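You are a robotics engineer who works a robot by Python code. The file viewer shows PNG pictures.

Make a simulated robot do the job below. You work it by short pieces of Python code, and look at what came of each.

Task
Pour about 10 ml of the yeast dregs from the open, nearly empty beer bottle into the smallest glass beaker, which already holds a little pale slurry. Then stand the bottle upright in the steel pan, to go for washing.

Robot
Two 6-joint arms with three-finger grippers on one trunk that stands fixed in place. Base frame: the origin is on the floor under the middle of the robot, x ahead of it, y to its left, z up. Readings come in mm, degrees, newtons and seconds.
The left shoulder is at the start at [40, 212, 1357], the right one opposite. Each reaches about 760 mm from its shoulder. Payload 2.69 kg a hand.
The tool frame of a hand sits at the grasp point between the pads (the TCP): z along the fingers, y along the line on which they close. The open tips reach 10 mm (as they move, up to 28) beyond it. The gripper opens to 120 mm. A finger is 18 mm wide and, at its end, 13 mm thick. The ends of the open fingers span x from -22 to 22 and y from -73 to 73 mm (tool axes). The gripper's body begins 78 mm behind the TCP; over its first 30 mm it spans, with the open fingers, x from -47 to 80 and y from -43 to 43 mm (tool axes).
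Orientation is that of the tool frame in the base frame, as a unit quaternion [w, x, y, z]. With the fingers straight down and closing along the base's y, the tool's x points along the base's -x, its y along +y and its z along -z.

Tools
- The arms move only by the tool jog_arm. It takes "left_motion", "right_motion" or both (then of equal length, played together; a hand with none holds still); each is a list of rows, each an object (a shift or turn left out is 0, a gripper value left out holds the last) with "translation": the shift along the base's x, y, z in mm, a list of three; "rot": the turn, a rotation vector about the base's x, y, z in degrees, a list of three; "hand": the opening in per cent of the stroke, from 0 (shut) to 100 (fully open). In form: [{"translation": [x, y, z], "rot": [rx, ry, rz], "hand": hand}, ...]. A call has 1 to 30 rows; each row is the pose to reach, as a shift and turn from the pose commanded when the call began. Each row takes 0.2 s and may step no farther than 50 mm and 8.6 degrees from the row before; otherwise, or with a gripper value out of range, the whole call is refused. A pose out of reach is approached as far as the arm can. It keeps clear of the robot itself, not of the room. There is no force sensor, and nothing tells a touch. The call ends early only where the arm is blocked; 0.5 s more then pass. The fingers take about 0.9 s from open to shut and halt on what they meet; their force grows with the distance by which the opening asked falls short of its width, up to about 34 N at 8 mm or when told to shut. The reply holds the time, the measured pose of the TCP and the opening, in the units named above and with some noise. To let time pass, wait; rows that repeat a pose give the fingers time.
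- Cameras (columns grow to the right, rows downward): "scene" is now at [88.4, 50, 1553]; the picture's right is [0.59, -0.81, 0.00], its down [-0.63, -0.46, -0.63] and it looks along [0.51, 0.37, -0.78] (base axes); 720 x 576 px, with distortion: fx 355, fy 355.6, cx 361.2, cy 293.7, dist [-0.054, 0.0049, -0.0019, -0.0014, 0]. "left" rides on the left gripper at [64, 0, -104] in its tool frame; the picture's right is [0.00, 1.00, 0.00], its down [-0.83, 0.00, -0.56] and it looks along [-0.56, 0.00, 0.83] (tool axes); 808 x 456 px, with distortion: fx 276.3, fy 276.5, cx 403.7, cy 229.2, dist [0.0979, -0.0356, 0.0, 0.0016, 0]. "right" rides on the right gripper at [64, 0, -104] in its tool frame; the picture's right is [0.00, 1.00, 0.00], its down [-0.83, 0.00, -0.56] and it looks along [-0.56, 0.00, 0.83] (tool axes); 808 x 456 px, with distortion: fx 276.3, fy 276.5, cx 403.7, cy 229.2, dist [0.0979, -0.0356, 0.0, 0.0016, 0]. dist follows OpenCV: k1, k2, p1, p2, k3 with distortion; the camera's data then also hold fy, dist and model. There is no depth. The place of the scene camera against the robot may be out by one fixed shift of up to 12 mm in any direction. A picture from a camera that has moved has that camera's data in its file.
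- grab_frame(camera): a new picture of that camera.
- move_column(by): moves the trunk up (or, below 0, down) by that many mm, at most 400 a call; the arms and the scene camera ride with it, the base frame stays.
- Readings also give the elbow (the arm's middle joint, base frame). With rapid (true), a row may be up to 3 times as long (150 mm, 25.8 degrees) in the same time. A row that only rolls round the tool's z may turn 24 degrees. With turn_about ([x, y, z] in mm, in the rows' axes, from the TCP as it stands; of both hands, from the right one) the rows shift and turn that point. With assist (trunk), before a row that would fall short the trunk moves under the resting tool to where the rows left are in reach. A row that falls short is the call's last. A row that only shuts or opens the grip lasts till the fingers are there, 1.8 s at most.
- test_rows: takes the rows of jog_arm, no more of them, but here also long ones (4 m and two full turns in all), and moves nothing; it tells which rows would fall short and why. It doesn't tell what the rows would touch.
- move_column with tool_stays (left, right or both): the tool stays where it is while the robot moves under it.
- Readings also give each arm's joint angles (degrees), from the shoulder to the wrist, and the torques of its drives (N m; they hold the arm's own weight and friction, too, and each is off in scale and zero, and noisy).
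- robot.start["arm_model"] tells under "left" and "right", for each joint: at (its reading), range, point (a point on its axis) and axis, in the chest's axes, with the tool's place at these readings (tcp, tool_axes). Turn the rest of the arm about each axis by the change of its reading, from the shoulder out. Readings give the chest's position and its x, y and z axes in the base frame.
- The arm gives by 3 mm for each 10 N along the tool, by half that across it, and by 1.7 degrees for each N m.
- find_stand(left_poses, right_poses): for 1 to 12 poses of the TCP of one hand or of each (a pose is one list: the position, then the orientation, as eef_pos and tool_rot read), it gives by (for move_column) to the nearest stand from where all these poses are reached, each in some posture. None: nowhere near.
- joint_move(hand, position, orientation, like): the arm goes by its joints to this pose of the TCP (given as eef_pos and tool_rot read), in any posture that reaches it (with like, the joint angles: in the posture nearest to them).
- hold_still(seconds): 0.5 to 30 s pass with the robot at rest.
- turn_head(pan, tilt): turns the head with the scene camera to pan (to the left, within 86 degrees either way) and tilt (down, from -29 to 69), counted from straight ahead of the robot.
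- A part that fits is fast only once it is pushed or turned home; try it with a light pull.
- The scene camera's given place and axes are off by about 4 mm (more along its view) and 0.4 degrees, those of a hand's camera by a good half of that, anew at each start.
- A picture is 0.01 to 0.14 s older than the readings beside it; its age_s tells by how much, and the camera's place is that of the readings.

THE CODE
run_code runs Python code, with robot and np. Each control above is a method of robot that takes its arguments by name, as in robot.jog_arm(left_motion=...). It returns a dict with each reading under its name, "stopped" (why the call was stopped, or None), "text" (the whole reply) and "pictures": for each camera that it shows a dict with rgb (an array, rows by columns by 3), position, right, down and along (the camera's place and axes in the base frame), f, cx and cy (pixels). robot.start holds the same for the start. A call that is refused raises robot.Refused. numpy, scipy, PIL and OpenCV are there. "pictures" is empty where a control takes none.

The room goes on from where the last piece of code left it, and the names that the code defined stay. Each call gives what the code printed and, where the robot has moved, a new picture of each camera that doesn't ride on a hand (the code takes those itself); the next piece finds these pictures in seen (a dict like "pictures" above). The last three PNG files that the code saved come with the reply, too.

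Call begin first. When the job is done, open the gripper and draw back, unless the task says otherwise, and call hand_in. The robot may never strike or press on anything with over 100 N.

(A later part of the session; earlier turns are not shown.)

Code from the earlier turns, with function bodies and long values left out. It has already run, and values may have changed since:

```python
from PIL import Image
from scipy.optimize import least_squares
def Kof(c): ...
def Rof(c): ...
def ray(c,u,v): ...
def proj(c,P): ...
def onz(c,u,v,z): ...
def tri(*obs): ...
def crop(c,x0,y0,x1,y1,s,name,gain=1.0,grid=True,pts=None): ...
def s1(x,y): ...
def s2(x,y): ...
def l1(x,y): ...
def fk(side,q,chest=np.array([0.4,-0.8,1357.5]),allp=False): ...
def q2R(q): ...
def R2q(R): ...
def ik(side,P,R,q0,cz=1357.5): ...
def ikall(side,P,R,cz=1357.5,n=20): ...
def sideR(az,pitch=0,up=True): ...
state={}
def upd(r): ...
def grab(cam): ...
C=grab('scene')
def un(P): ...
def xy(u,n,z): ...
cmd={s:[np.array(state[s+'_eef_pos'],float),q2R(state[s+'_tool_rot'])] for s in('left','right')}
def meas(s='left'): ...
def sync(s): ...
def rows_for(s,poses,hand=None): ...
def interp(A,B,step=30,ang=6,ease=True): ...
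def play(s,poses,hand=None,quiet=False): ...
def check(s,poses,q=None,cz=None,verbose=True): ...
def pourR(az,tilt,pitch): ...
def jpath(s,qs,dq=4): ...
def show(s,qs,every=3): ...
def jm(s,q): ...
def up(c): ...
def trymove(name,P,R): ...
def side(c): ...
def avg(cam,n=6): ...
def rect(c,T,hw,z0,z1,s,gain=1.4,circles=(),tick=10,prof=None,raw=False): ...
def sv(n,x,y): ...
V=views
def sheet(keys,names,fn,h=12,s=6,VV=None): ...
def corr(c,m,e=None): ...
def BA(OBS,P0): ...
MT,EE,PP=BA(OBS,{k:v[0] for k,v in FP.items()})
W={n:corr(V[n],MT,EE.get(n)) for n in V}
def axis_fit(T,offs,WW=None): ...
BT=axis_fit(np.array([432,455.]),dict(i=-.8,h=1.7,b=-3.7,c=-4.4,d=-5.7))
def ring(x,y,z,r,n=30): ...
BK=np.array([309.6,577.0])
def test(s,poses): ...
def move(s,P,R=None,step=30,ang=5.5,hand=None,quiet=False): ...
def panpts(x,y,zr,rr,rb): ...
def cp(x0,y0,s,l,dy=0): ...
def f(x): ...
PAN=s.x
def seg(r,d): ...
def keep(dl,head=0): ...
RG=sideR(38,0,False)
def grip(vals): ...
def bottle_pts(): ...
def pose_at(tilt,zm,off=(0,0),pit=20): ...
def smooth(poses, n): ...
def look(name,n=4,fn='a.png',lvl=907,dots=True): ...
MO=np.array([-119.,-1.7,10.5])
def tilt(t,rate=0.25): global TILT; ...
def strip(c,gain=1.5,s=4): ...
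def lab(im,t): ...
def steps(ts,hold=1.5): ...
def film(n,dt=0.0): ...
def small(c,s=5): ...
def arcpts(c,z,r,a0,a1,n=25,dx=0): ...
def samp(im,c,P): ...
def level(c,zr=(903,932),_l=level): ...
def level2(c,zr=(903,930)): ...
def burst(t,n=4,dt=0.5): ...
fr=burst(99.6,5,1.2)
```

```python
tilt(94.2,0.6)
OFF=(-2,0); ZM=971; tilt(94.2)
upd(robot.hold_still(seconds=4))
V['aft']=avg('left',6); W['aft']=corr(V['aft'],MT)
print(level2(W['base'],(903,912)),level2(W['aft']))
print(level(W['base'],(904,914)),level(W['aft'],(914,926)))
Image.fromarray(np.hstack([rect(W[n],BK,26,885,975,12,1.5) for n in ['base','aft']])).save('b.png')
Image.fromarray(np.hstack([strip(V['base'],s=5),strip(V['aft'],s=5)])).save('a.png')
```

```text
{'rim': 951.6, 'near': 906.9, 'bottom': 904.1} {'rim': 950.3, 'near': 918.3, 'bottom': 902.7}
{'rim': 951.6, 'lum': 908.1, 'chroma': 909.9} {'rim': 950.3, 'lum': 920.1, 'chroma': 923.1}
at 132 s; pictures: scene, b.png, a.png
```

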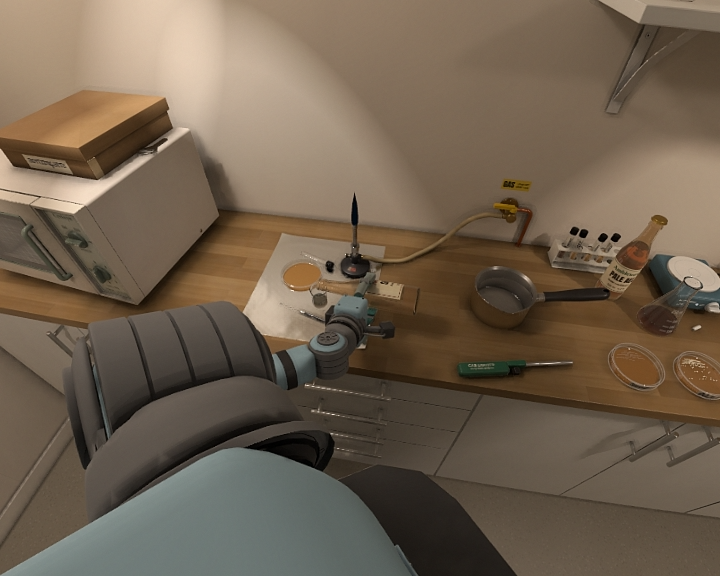

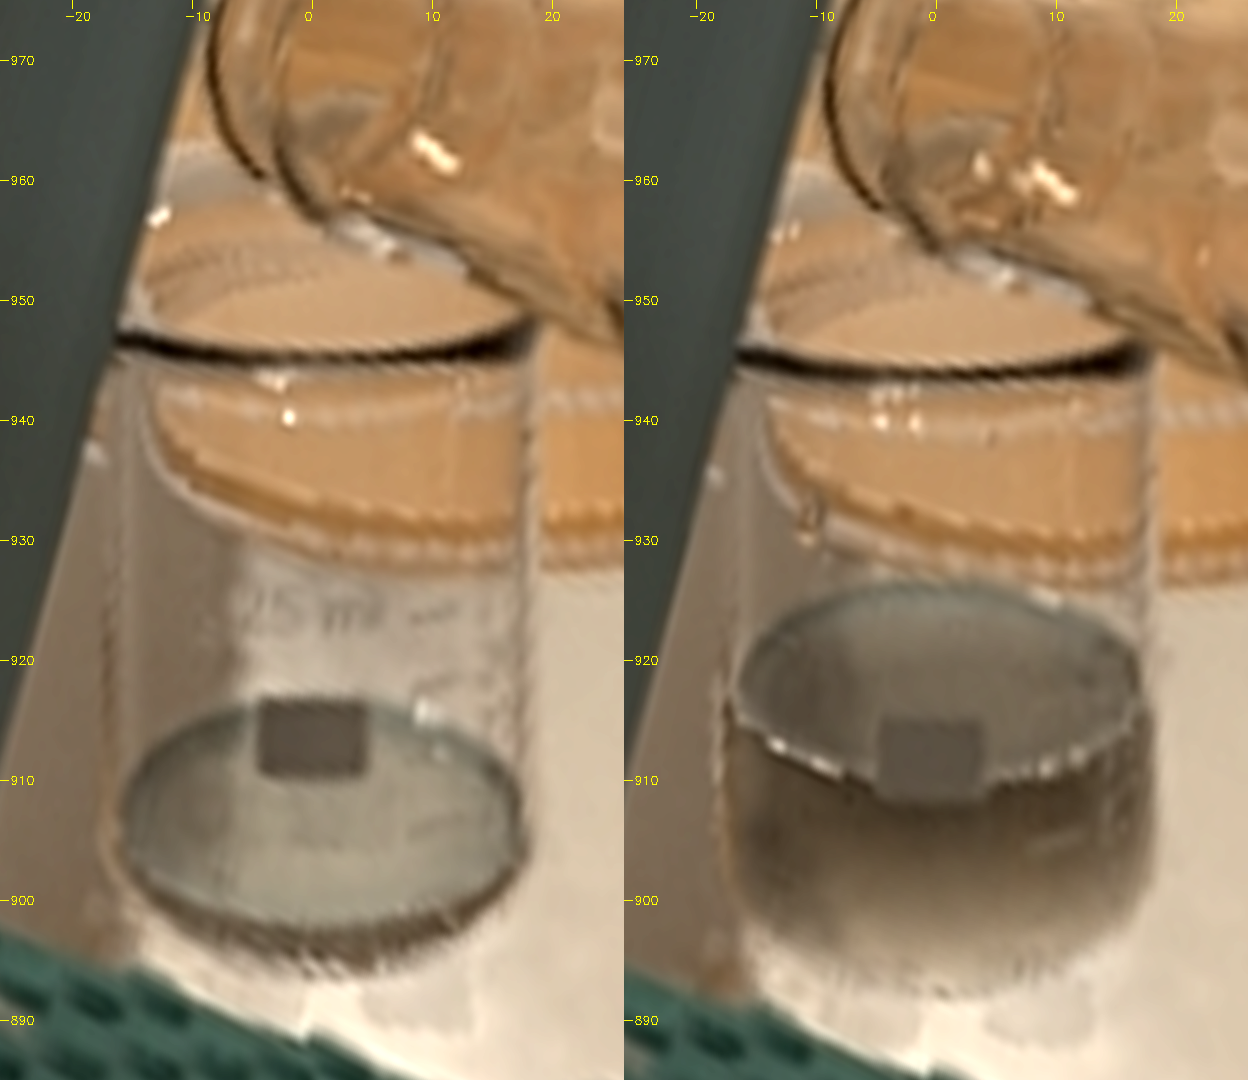

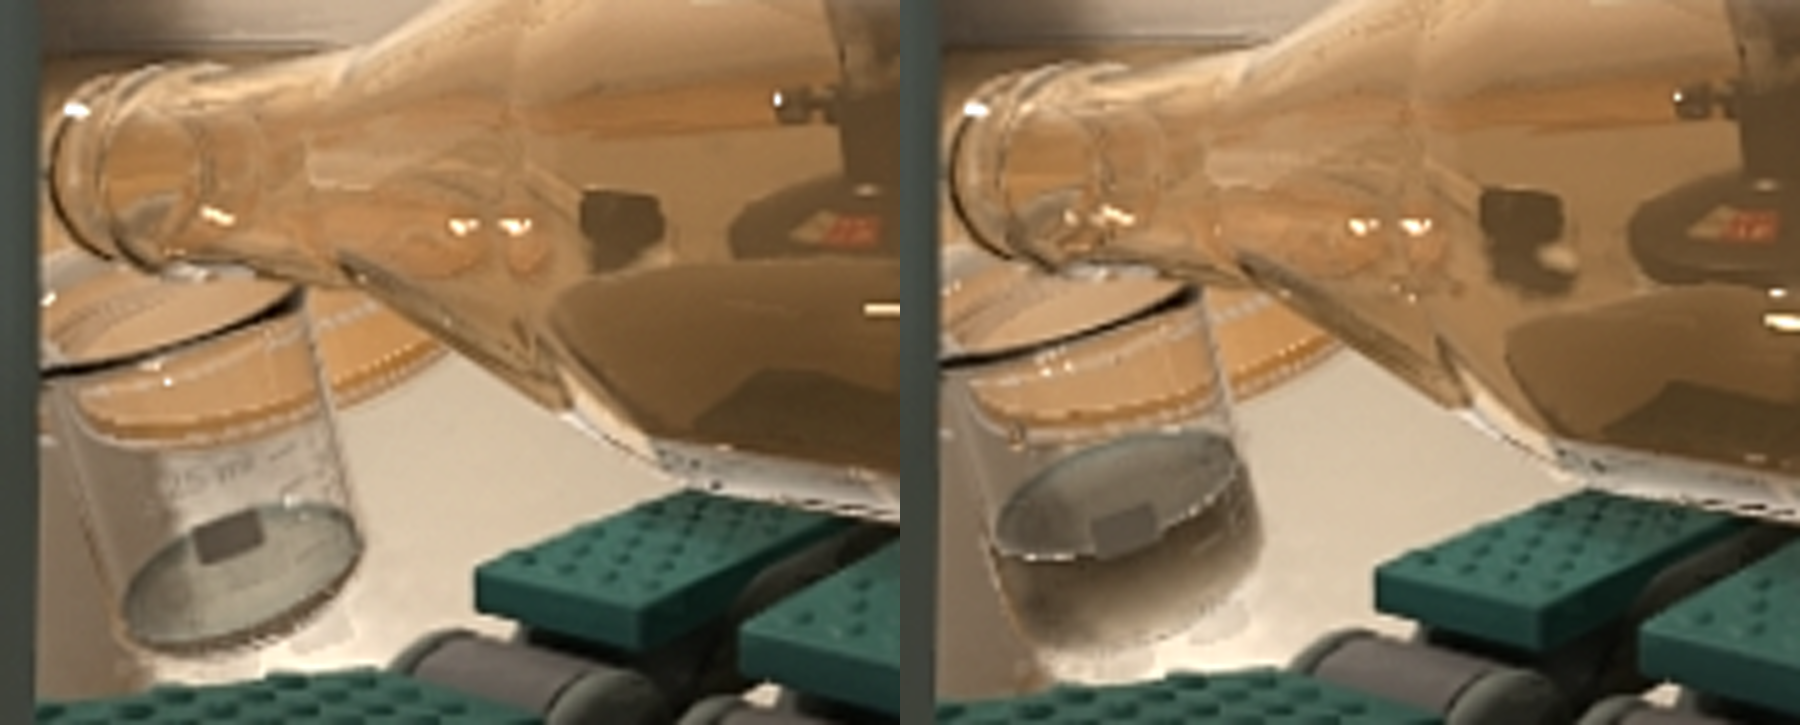

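```python
way=[pose_at(88,980,(-2,0)),pose_at(78,1010,(-2,0))]
A=cmd['left']; poses=[]
for B in way: poses+=interp(A,B,5,1.5,ease=False); A=B
print(test('left',poses)); play('left',smooth(poses,16)); upd(robot.hold_still(seconds=2))
PU=np.array([428.7,454.8,1045.])
way=[pose_at(50,1105,(-45,0),12),pose_at(25,1148,(-90,0),4),(PU,RG)]
A=cmd['left']; poses=[]
for B in way: poses+=interp(A,B,15,3,ease=False); A=B
t=test('left',poses); print(t); assert 'every row' in t
print('lowest',min((P+R@(MO+[226.5,0,0]))[2]-30*np.sqrt(max(0,1-R[2,0]**2)) for P,R in poses))
play('left',smooth(poses,30)); upd(robot.hold_still(seconds=1))
V['u1']=avg('left',3); W['u1']=corr(V['u1'],MT)
a=crop(V['l1'],300,150,510,380,3,None,1.4); b=crop(V['u1'],300,150,510,380,3,None,1.4); Image.fromarray(np.hstack([a,b])).save('a.png')
Sx=avg('scene',4); Image.fromarray(np.hstack([crop(C,270,230,400,350,6,None,1.2),crop(Sx,270,230,400,350,6,None,1.2)])).save('b.png')
# placing poses
for az in [12,18,24,30]:
    R=sideR(az,0,False); q=np.array(state['left_joint angles'])
    for z in [1105,1010]:
        P=np.array([648,324,z])-R[:,2]*(10.5+8); q,e=ik('left',P,R,q); print(az,z,q.round(),round(e,1))
```

```text
every row is in reach
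left at [375.1 477.8 986.7] un [-72.62 603.09 986.7 ] err 1.2 mm 0.38 deg q [-18.4, 29.1, 0.0, 104.8, 138.4, 50.0, -22.0] grip 59.5 chest 1358.2
every row is in reach
lowest 929.784935639221
left at [ 429.7  455.4 1045.3] un [ -18.17  625.86 1045.3 ] err 1.2 mm 0.52 deg q [-10.6, 22.1, 0.0, 97.4, 107.4, 40.6, -83.8] grip 59.5 chest 1358.2
12 1105 [  22.   10.    0.   75.  137.   12. -129.] 0.0
12 1010 [ 27.   8.   0.  44.  26.  20. -18.] 0.0
18 1105 [  23.    6.    0.   74.  120.   18. -115.] 0.0
18 1010 [ 29.   5.   0.  42.  42.  24. -35.] 0.0
24 1105 [  25.    2.    0.   72.  108.   24. -107.] 0.0
24 1010 [ 32.   2.   0.  37.  50.  31. -44.] 0.0
30 1105 [  28.   -1.    0.   68.   98.   31. -100.] 0.0
30 1010 [ 37.  -1.   0.  26.  53.  40. -46.] 0.0
at 145 s; pictures: scene, a.png, b.png
```

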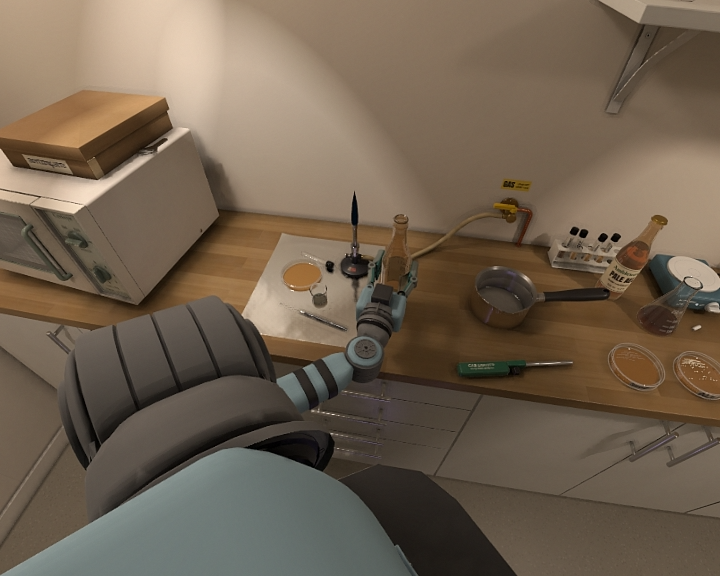

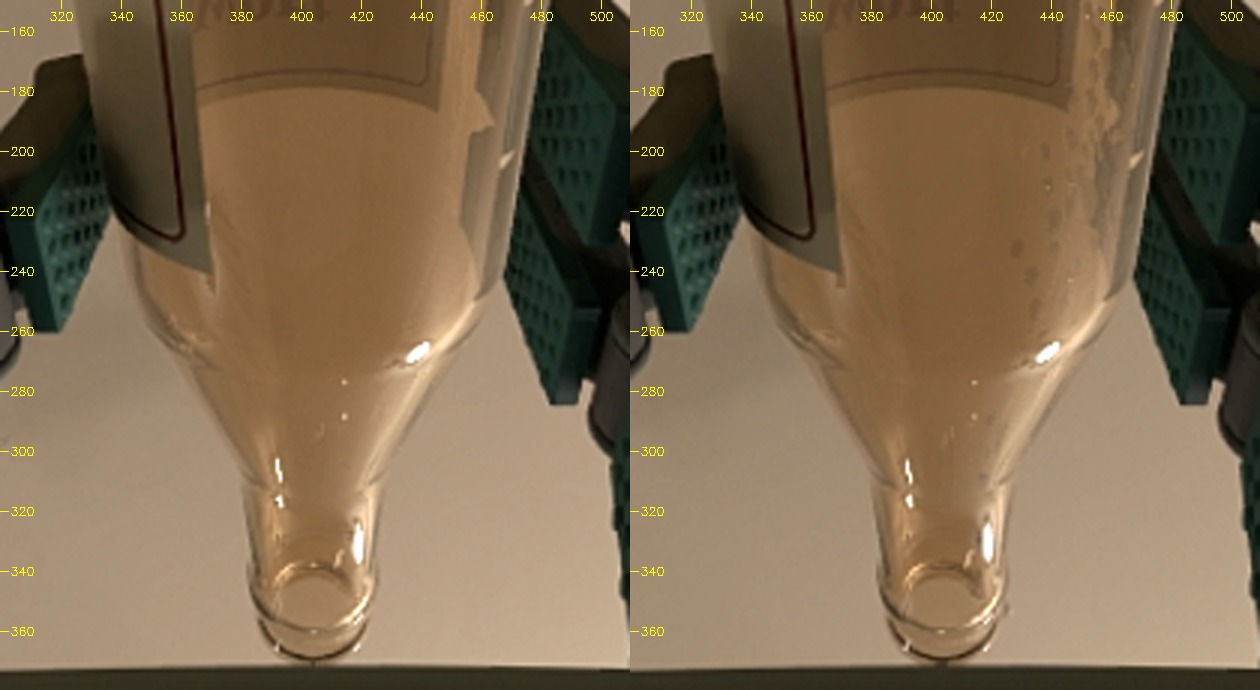

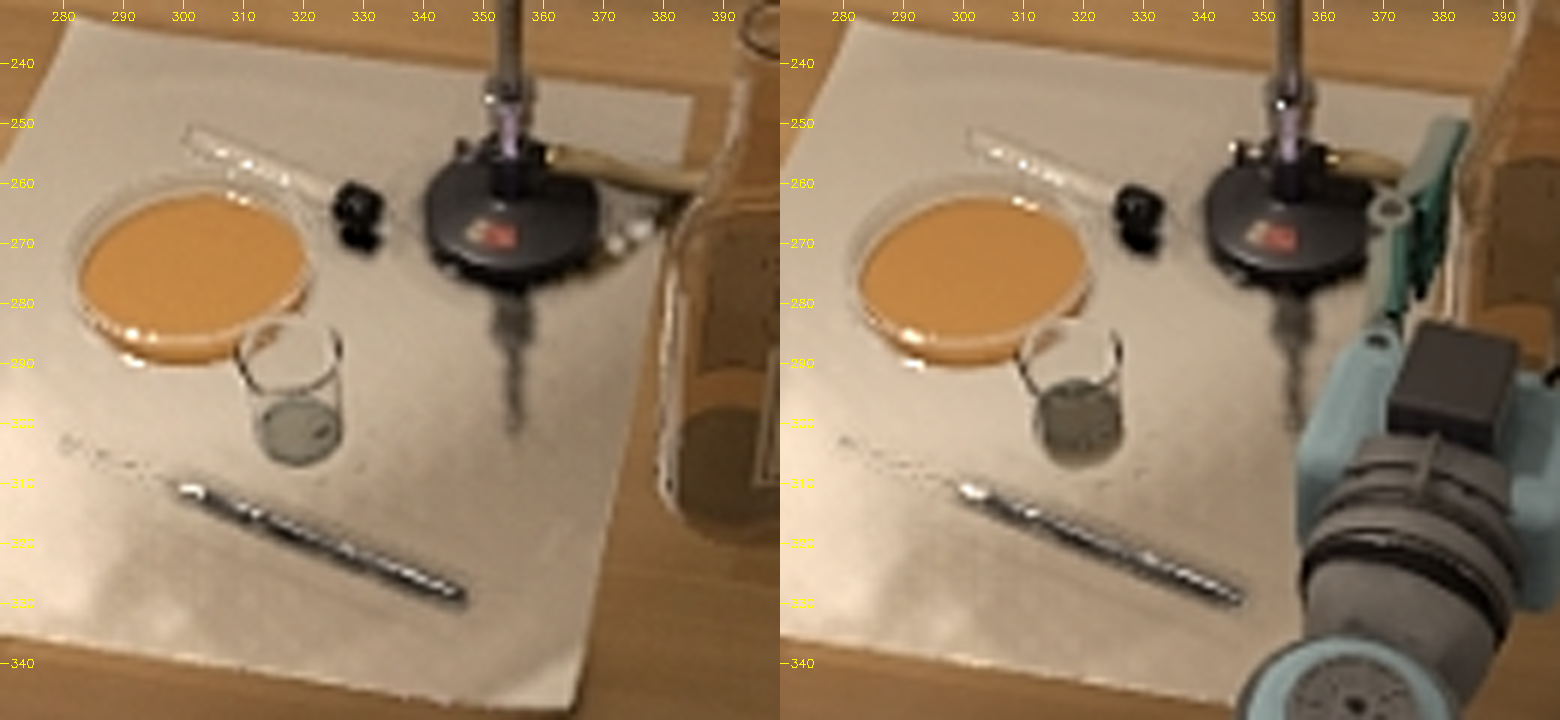

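```python
kn=[(PP['tip'],(354,191)),(PP['fbase'],(354.3,224)),(PP['foilBL'],(281.5,232)),(PP['foilFR'],(365.5,347.5)),(PP['foilBR'],(385,245.5)),([*BK,951],(317.8,288.8)),([*BT,1126.5],(399.8,234.3))]
def f(m): return np.r_[np.ravel([proj(corr(C,m),P)[0]-np.array(p) for P,p in kn])/0.4,m[:3]/8,m[3:]/0.4]
s=least_squares(f,np.zeros(6),loss='soft_l1'); MS=s.x; print(MS,s.fun[:14]*.4)
RP=sideR(24,0,False); ZP=RP[:,2]
PB=np.array([*PAN[:2],0])-5*ZP
PA=PB-10.5*ZP+[0,0,1108]
way=[(PU+[15,-10,45],RG),((PU+PA)/2*[1,1,0]+[0,0,1108],sideR(31,0,False)),(PA,RP)]
A=cmd['left']; poses=[]
for B in way: poses+=interp(A,B,15,3,ease=False); A=B
t=test('left',poses); print(t); assert 'every row' in t
play('left',smooth(poses,26)); upd(robot.hold_still(seconds=1))
def scenecheck(fn='a.png'):
    c=corr(avg('scene',4),MS); P,R=meas(); b=P+R@np.array([106.6,0,10.5])
    pts=np.vstack([ring(*PAN[:3],PAN[3],50),ring(*b,29),ring(b[0],b[1],904,29,16)])
    print('base',b)
    Image.fromarray(np.hstack([crop(c,440,190,570,370,6,None,1.5,pts=proj(c,pts)),crop(c,440,190,570,370,6,None,1.5)])).save(fn)
scenecheck()
c=corr(C,MS); crop(c,450,240,570,350,8,'b.png',1.5,pts=proj(c,np.vstack([ring(*PAN[:3],PAN[3],50),ring(*PAN[:2],904,58,40)])))
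```

```text
[-2.22  4.88  3.63 -0.24  0.44  0.12] [ 0.03 -0.04 -0.05 -0.25  0.07  0.14 -0.28  0.1   0.03  0.    0.39  0.01 -0.09  0.04]
every row is in reach
left at [ 632.5  319.4 1107.8] un [ 221.4   673.09 1107.8 ] err 2.4 mm 0.33 deg q [25.5, 2.5, 0.0, 71.5, 107.4, 24.1, -106.7] grip 59.5 chest 1358.2
base [ 642.27  324.16 1001.15]
at 151 s; pictures: scene, a.png, b.png
```

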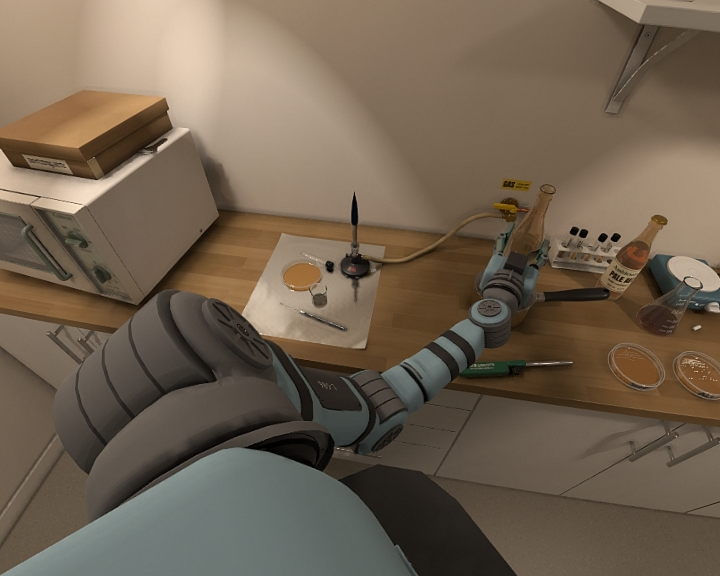

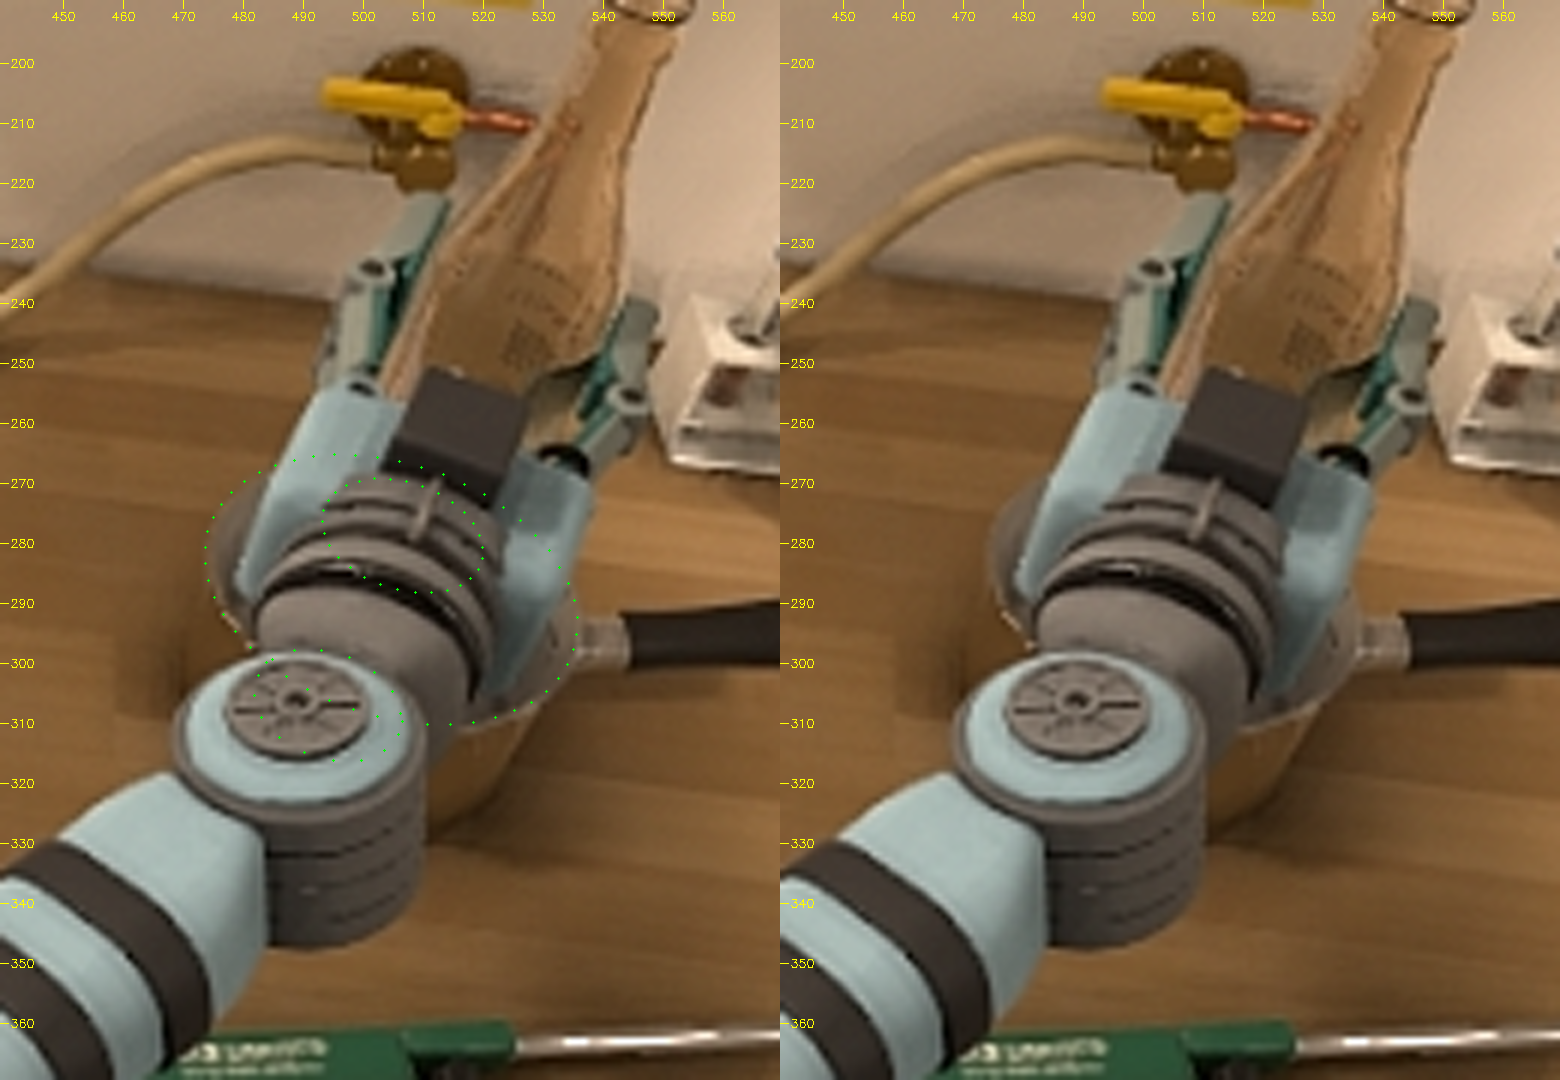

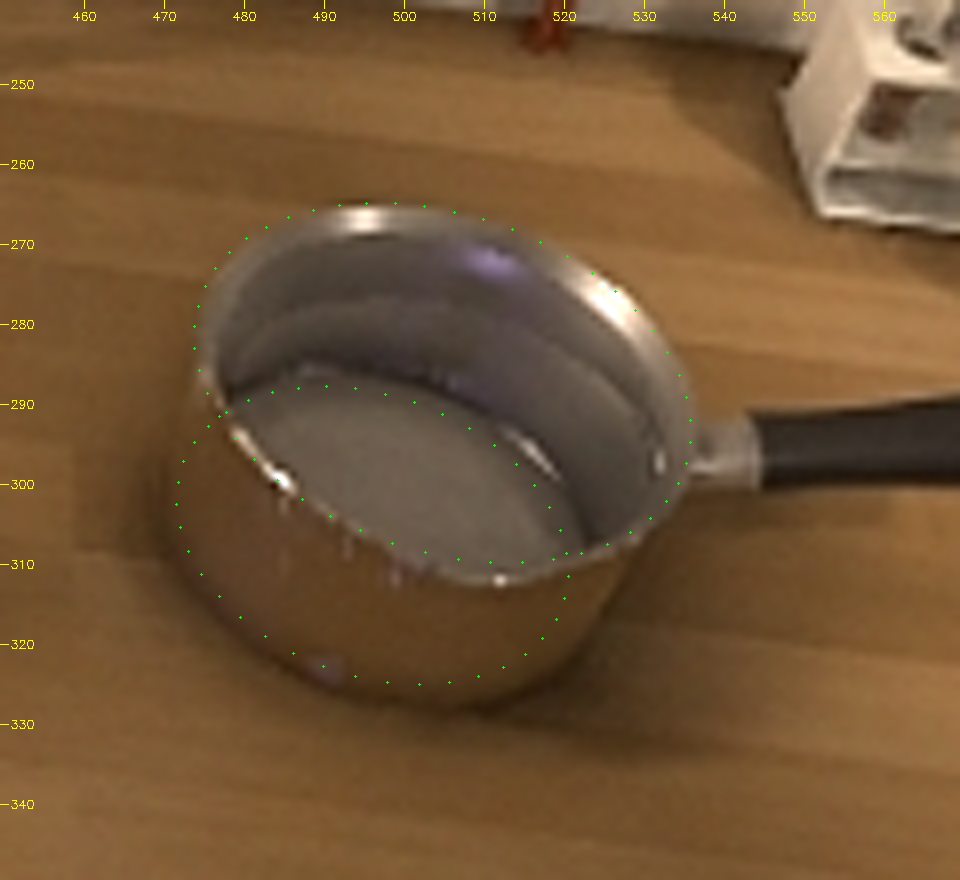

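```python
PD=PA.copy(); PD[2]=1050
move('left',PD,RP,step=10); upd(robot.hold_still(seconds=0.5))
V['p1']=avg('left',2)
PD[2]=1024
move('left',PD,RP,step=6); upd(robot.hold_still(seconds=0.5)); print(state['left_joint torques'])
V['p2']=avg('left',2)
c=corr(V['p2'],MT); pr=ring(*PAN[:3],PAN[3],80)
Image.fromarray(np.vstack([V['p1']['rgb'][::-1,::-1],crop(c,0,0,808,456,1,None,grid=False,pts=proj(c,pr))[::-1,::-1]])).resize((1212,1368),Image.LANCZOS).save('b.png')
scenecheck()
```

```text
left at [ 633.9  318.2 1049.3] un [ 223.23  673.24 1049.3 ] err 1.1 mm 0.27 deg q [27.2, 2.1, 0.0, 55.2, 74.9, 24.0, -71.3] grip 59.5 chest 1358.2
left at [ 633.4  318.  1024. ] un [ 223.02  672.74 1024.  ] err 0.7 mm 0.35 deg q [30.2, 1.9, 0.0, 43.2, 57.7, 27.7, -52.5] grip 59.5 chest 1358.2
[16.07, 2.23, 0.09, 8.32, -0.6, 1.54, -0.01]
base [643.14 322.95 916.65]
at 156 s; pictures: scene, b.png, a.png
```

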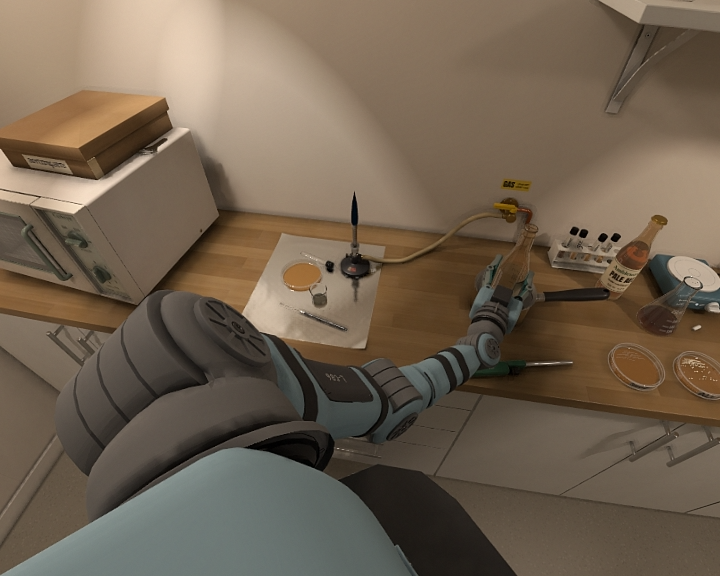

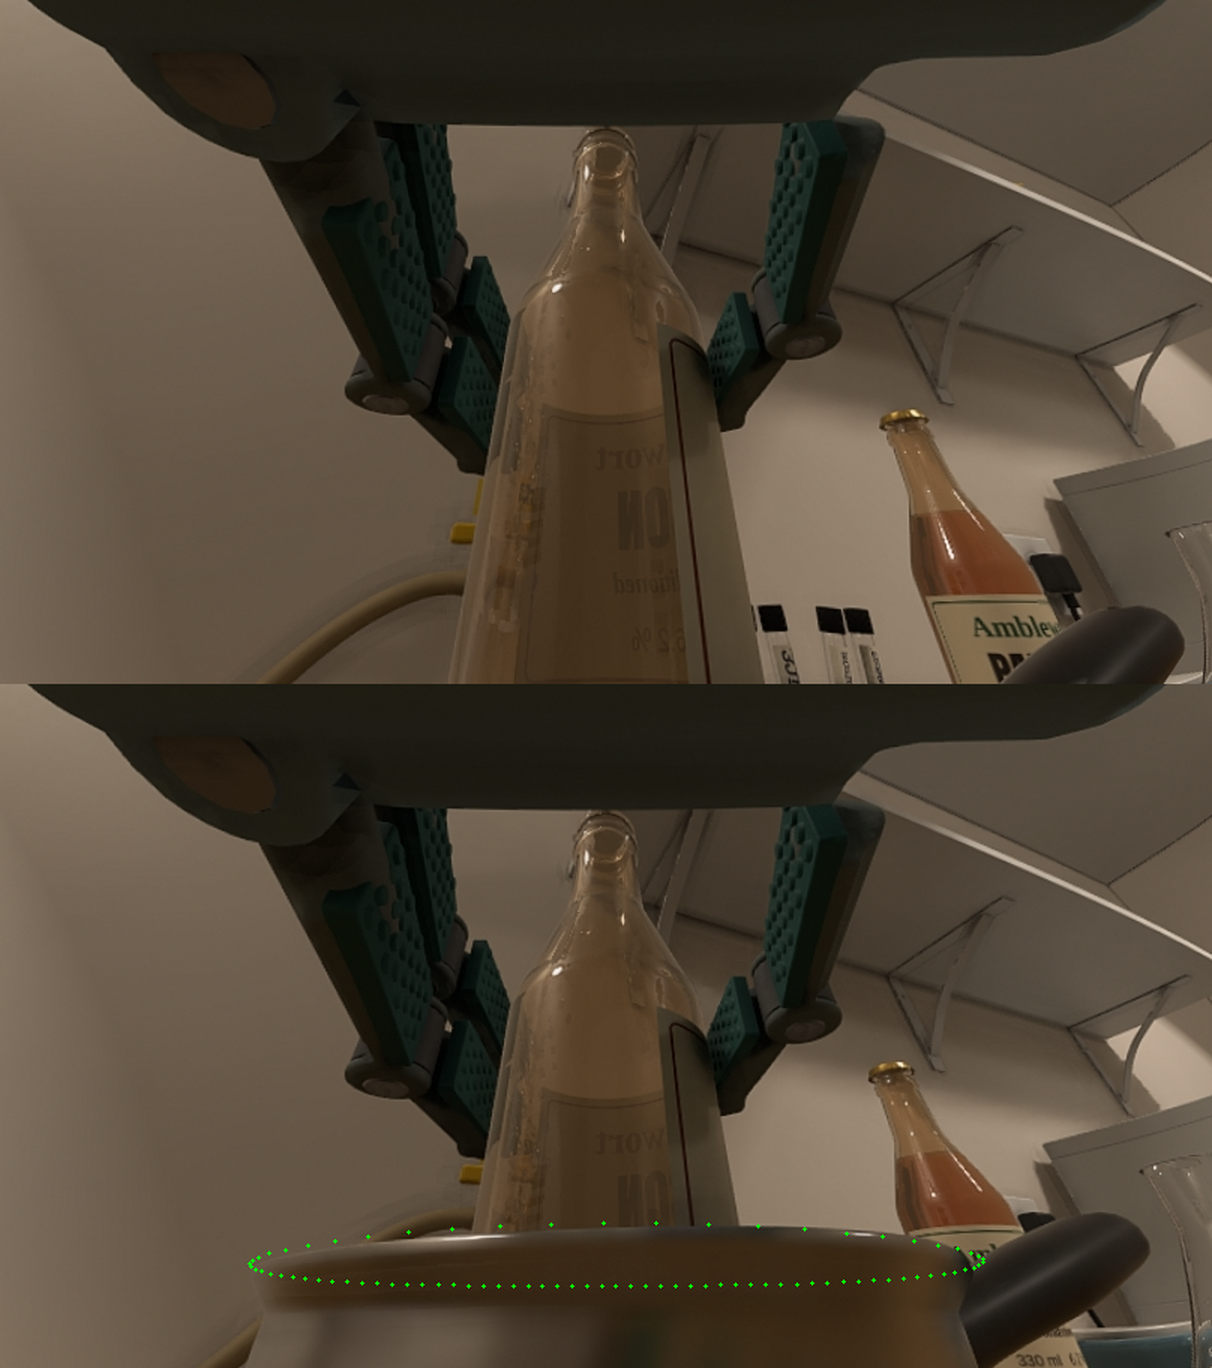

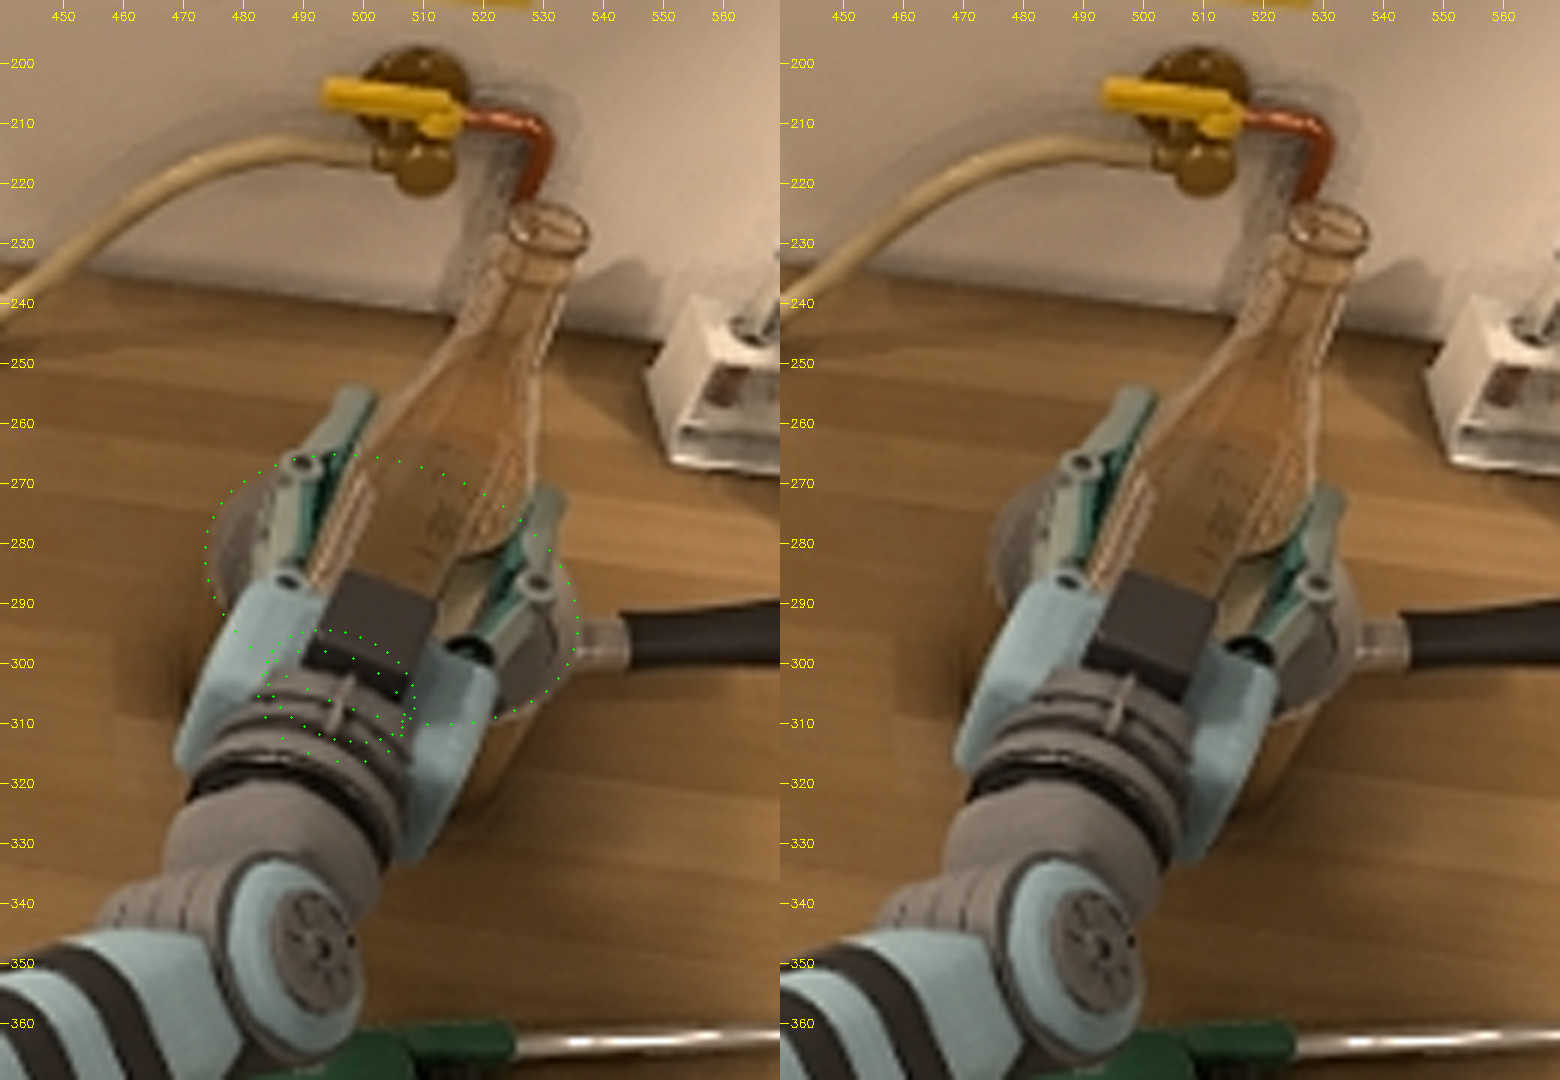

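```python
def tq(n=2):
    T=[];Z=[]
    for i in range(n):
        upd(robot.hold_still(seconds=0.5)); T.append(state['left_joint torques']); Z.append(state['left_eef_pos'][2])
    return np.mean(T,0),np.mean(Z)
T0=None;hist=[]
for z in np.arange(1021,1006,-1.5):
    PD[2]=z; play('left',[(PD.copy(),RP)],quiet=True); T,Z=tq(); hist.append(T)
    print(z,round(Z,1),T,'pitch',np.degrees(np.arcsin(meas()[1][2,2])).round(2))
    if len(hist)>=3:
        T0=np.mean(hist[:2],0)
        if (T0[0]-T[0])+(T0[3]-T[3])>3.2 or T0[5]-T[5]>0.6: print('contact'); break
V['p3']=avg('left',2)
a=crop(V['p2'],300,100,510,380,3,None,1.8); b=crop(V['p3'],300,100,510,380,3,None,1.8); Image.fromarray(np.hstack([a,b])).save('a.png')
```

```text
1021.0 1020.2 [15.85  2.22 -0.01  8.65 -0.6   1.62 -0.04] pitch -0.19
1019.5 1018.2 [15.93  2.19  0.18  8.45 -0.61  1.64 -0.01] pitch -0.29
1018.0 1017.4 [15.93  1.71  0.03  8.43 -0.63  1.69  0.02] pitch -0.29
1016.5 1016.1 [15.82  2.14  0.03  8.34 -0.62  1.71 -0.03] pitch -0.29
1015.0 1014.6 [16.09  2.21  0.21  8.57 -0.6   1.71 -0.04] pitch -0.29
1013.5 1012.3 [15.3   1.69  0.33  7.97 -0.57  1.61  0.03] pitch -0.11
1012.0 1012.1 [12.66  1.44  0.2   5.69 -0.27  0.81  0.03] pitch 0.06
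contact
at 167 s; pictures: scene, a.png
```

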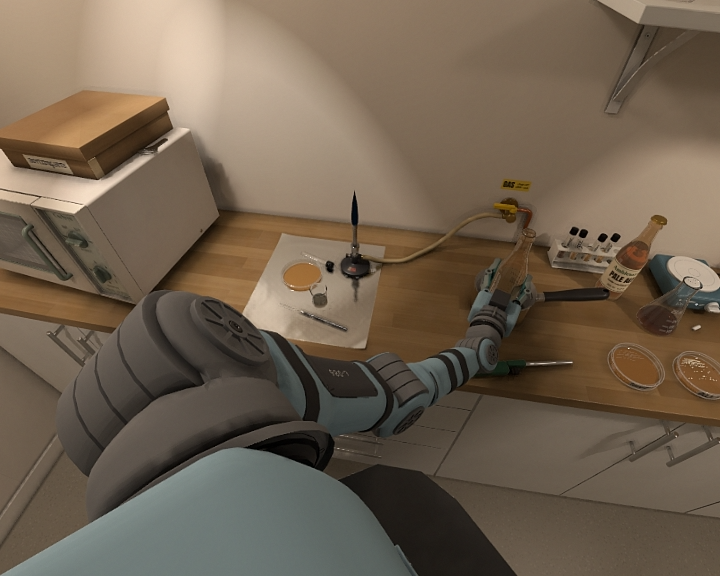

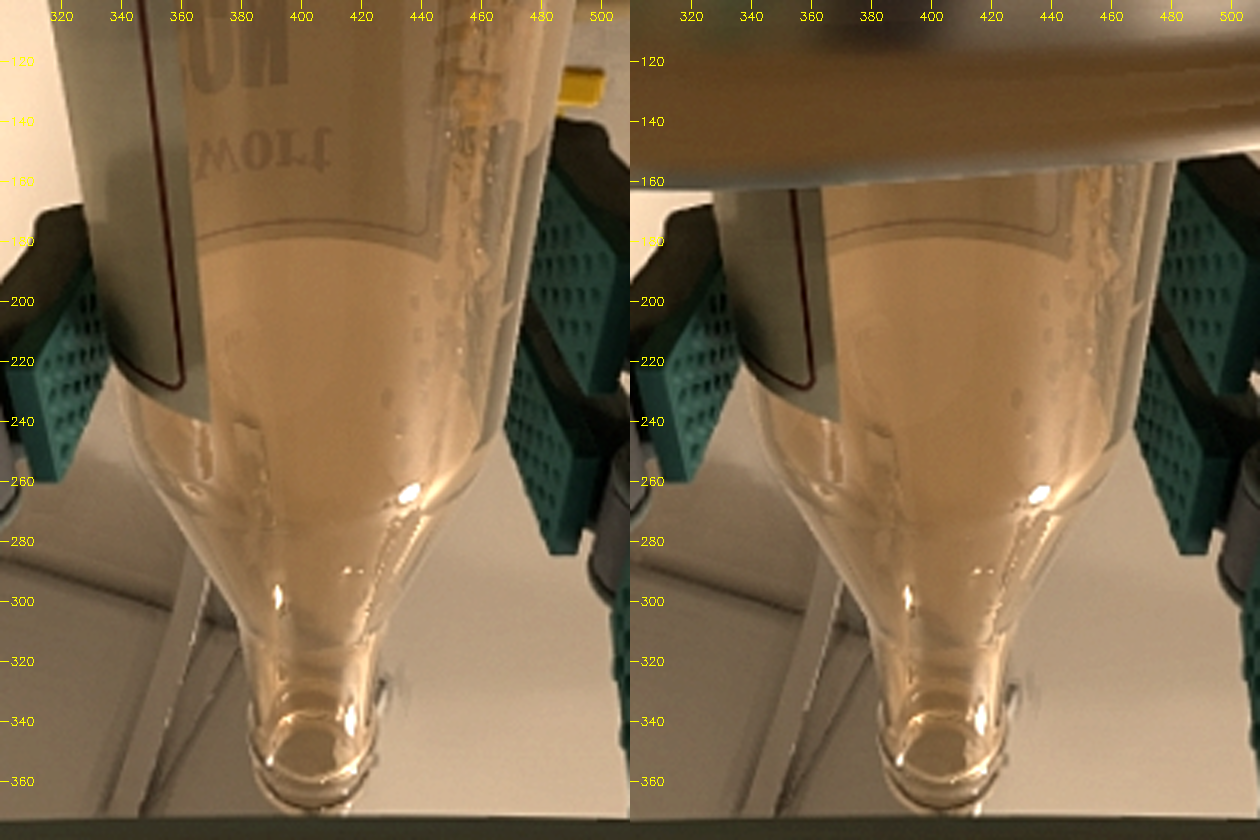

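```python
PD[2]=1012.5; play('left',[(PD.copy(),RP)],quiet=True)
grip([44,47,50,53,56,60,65,70,76,82,82])
upd(robot.hold_still(seconds=1.0))
V['r0']=avg('left',2)
move('left',PD+[0,0,35]-10*ZP,RP,step=10)
move('left',PD+[0,0,60]-110*ZP,RP,step=20)
upd(robot.hold_still(seconds=1.0))
V['r1']=avg('left',3)
Image.fromarray(np.vstack([V['r0']['rgb'][::-1,::-1],V['r1']['rgb'][::-1,::-1]])).resize((1212,1368),Image.LANCZOS).save('b.png')
```

```text
grip 98.1 [633.4, 319.2, 1011.0]
left at [ 625.5  314.2 1045.4] un [ 220.12  664.47 1045.4 ] err 2.5 mm 0.19 deg q [25.2, 1.6, 0.0, 57.8, 76.0, 24.0, -73.0] grip 98.1 chest 1357.2
left at [ 533.2  273.4 1072.9] un [ 183.71  570.35 1072.9 ] err 0.9 mm 0.27 deg q [4.7, -5.2, 0.0, 92.7, 101.5, 24.8, -108.2] grip 98.1 chest 1357.7
at 176 s; pictures: scene, b.png
```

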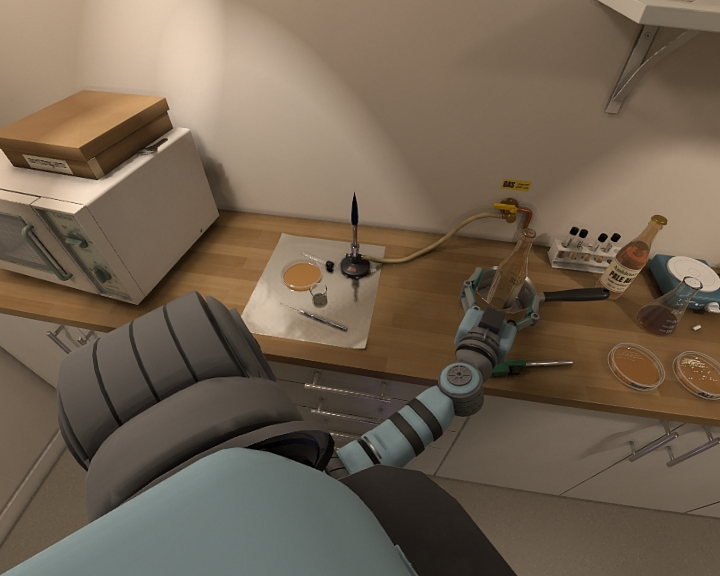

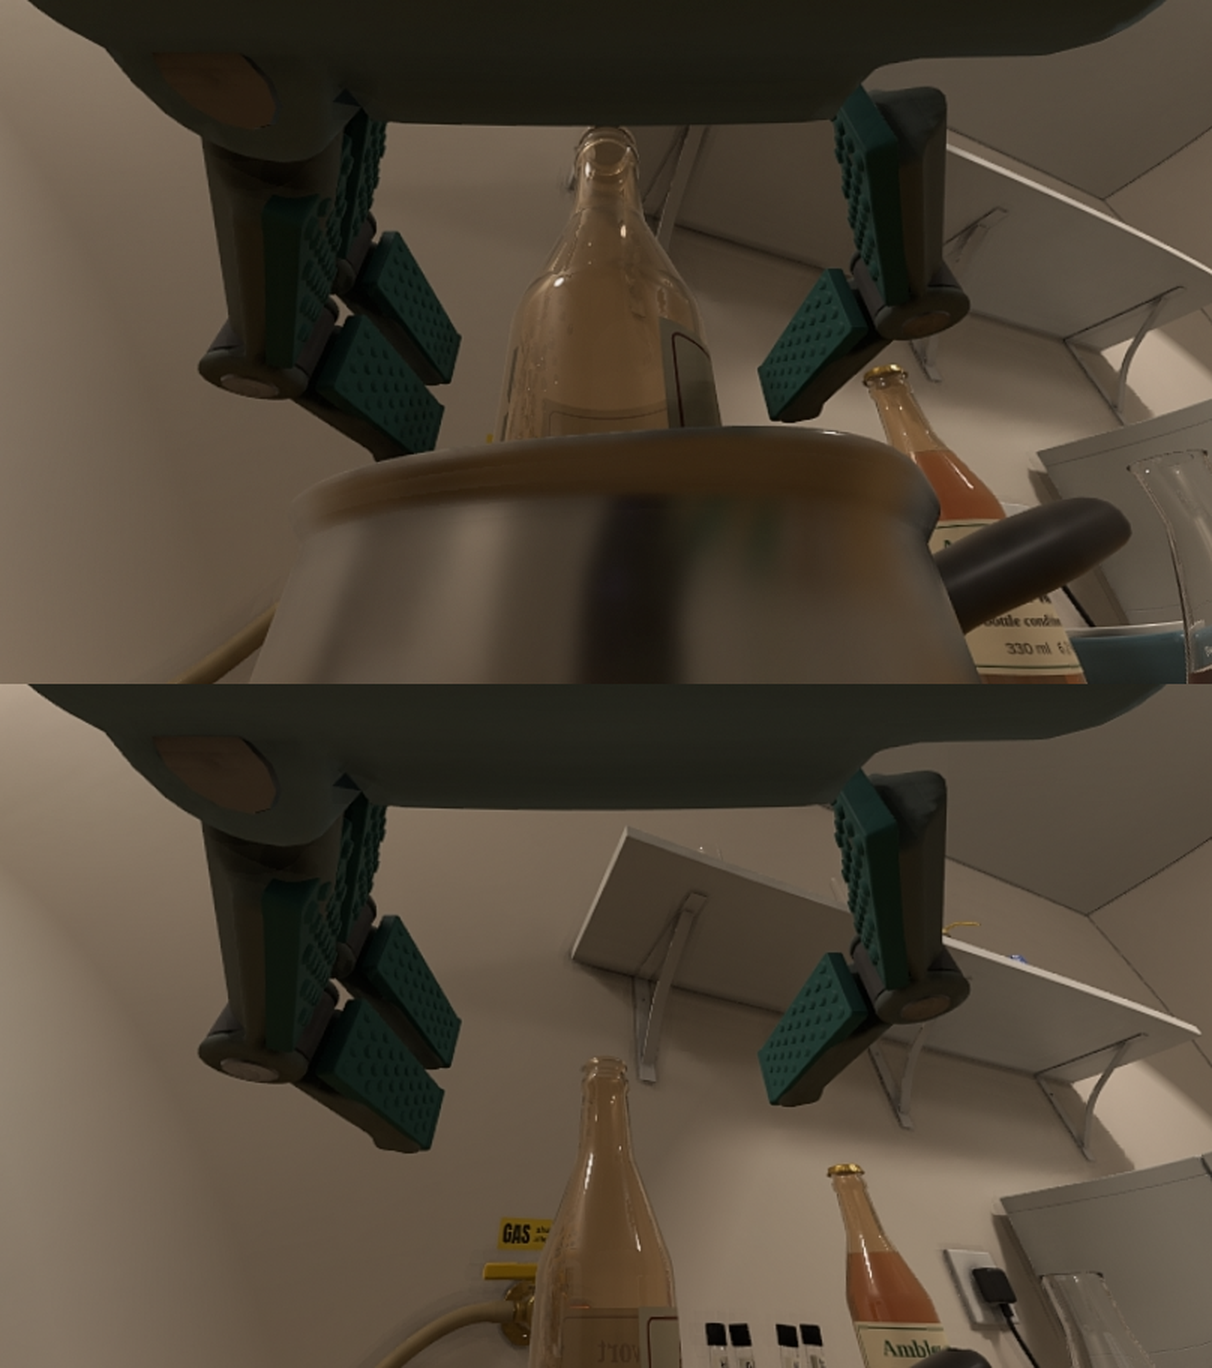

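```python
move('left',xy(20,530,1080),sideR(33,3,False),hand=100)
move('left',xy(-100,510,1060),pourR(42,90,10))
move('left',xy(-215,540,1030),pourR(50,90,15)); upd(robot.hold_still(seconds=0.7))
V['j2']=avg('left',5); W['j2']=corr(V['j2'],MT)
print(level2(W['j'],(903,912)),level2(W['j2'],(912,926)),level(W['j'],(904,914)),level(W['j2'],(914,926)))
Image.fromarray(np.hstack([rect(W[n],BK,50,865,975,8,1.5) for n in ['j','j2']])).save('a.png')
move('left',xy(-150,480,1060),pourR(45,90,5))
upd(robot.hold_still(seconds=2))
Sx=avg('scene',4)
Image.fromarray(np.vstack([crop(C,230,170,720,410,3,None,1.3,False),crop(Sx,230,170,720,410,3,None,1.3,False)])).save('b.png')
```

```text
left at [ 389.   362.8 1080.6] un [  18.53  531.6  1080.6 ] err 2.3 mm 0.33 deg q [-20.6, 9.1, 0.0, 120.7, 115.7, 39.5, -109.0] grip 119.8 chest 1357.7
left at [ 290.3  432.2 1059.4] un [-100.34  510.88 1059.4 ] err 1.1 mm 0.08 deg q [-38.5, 26.8, 0.0, 128.6, 120.7, 58.5, -2.7] grip 119.8 chest 1357.7
left at [ 229.2  536.7 1029.3] un [-217.44  541.57 1029.3 ] err 3.0 mm 0.13 deg q [-53.5, 53.1, 0.0, 119.3, 130.6, 71.7, 29.1] grip 119.8 chest 1357.7
{'rim': 950.5, 'near': 907.3, 'bottom': 905.2} {'rim': 949.2, 'near': 919.3, 'bottom': 903.3} {'rim': 950.5, 'lum': 909.1, 'chroma': 908.8} {'rim': 949.2, 'lum': 921.4, 'chroma': 921.3}
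left at [ 232.8  448.4 1059.1] un [-152.45  481.68 1059.1 ] err 3.1 mm 0.52 deg q [-49.1, 27.4, 0.0, 126.2, 105.1, 61.4, 15.2] grip 119.8 chest 1357.7
at 190 s; pictures: scene, a.png, b.png
```

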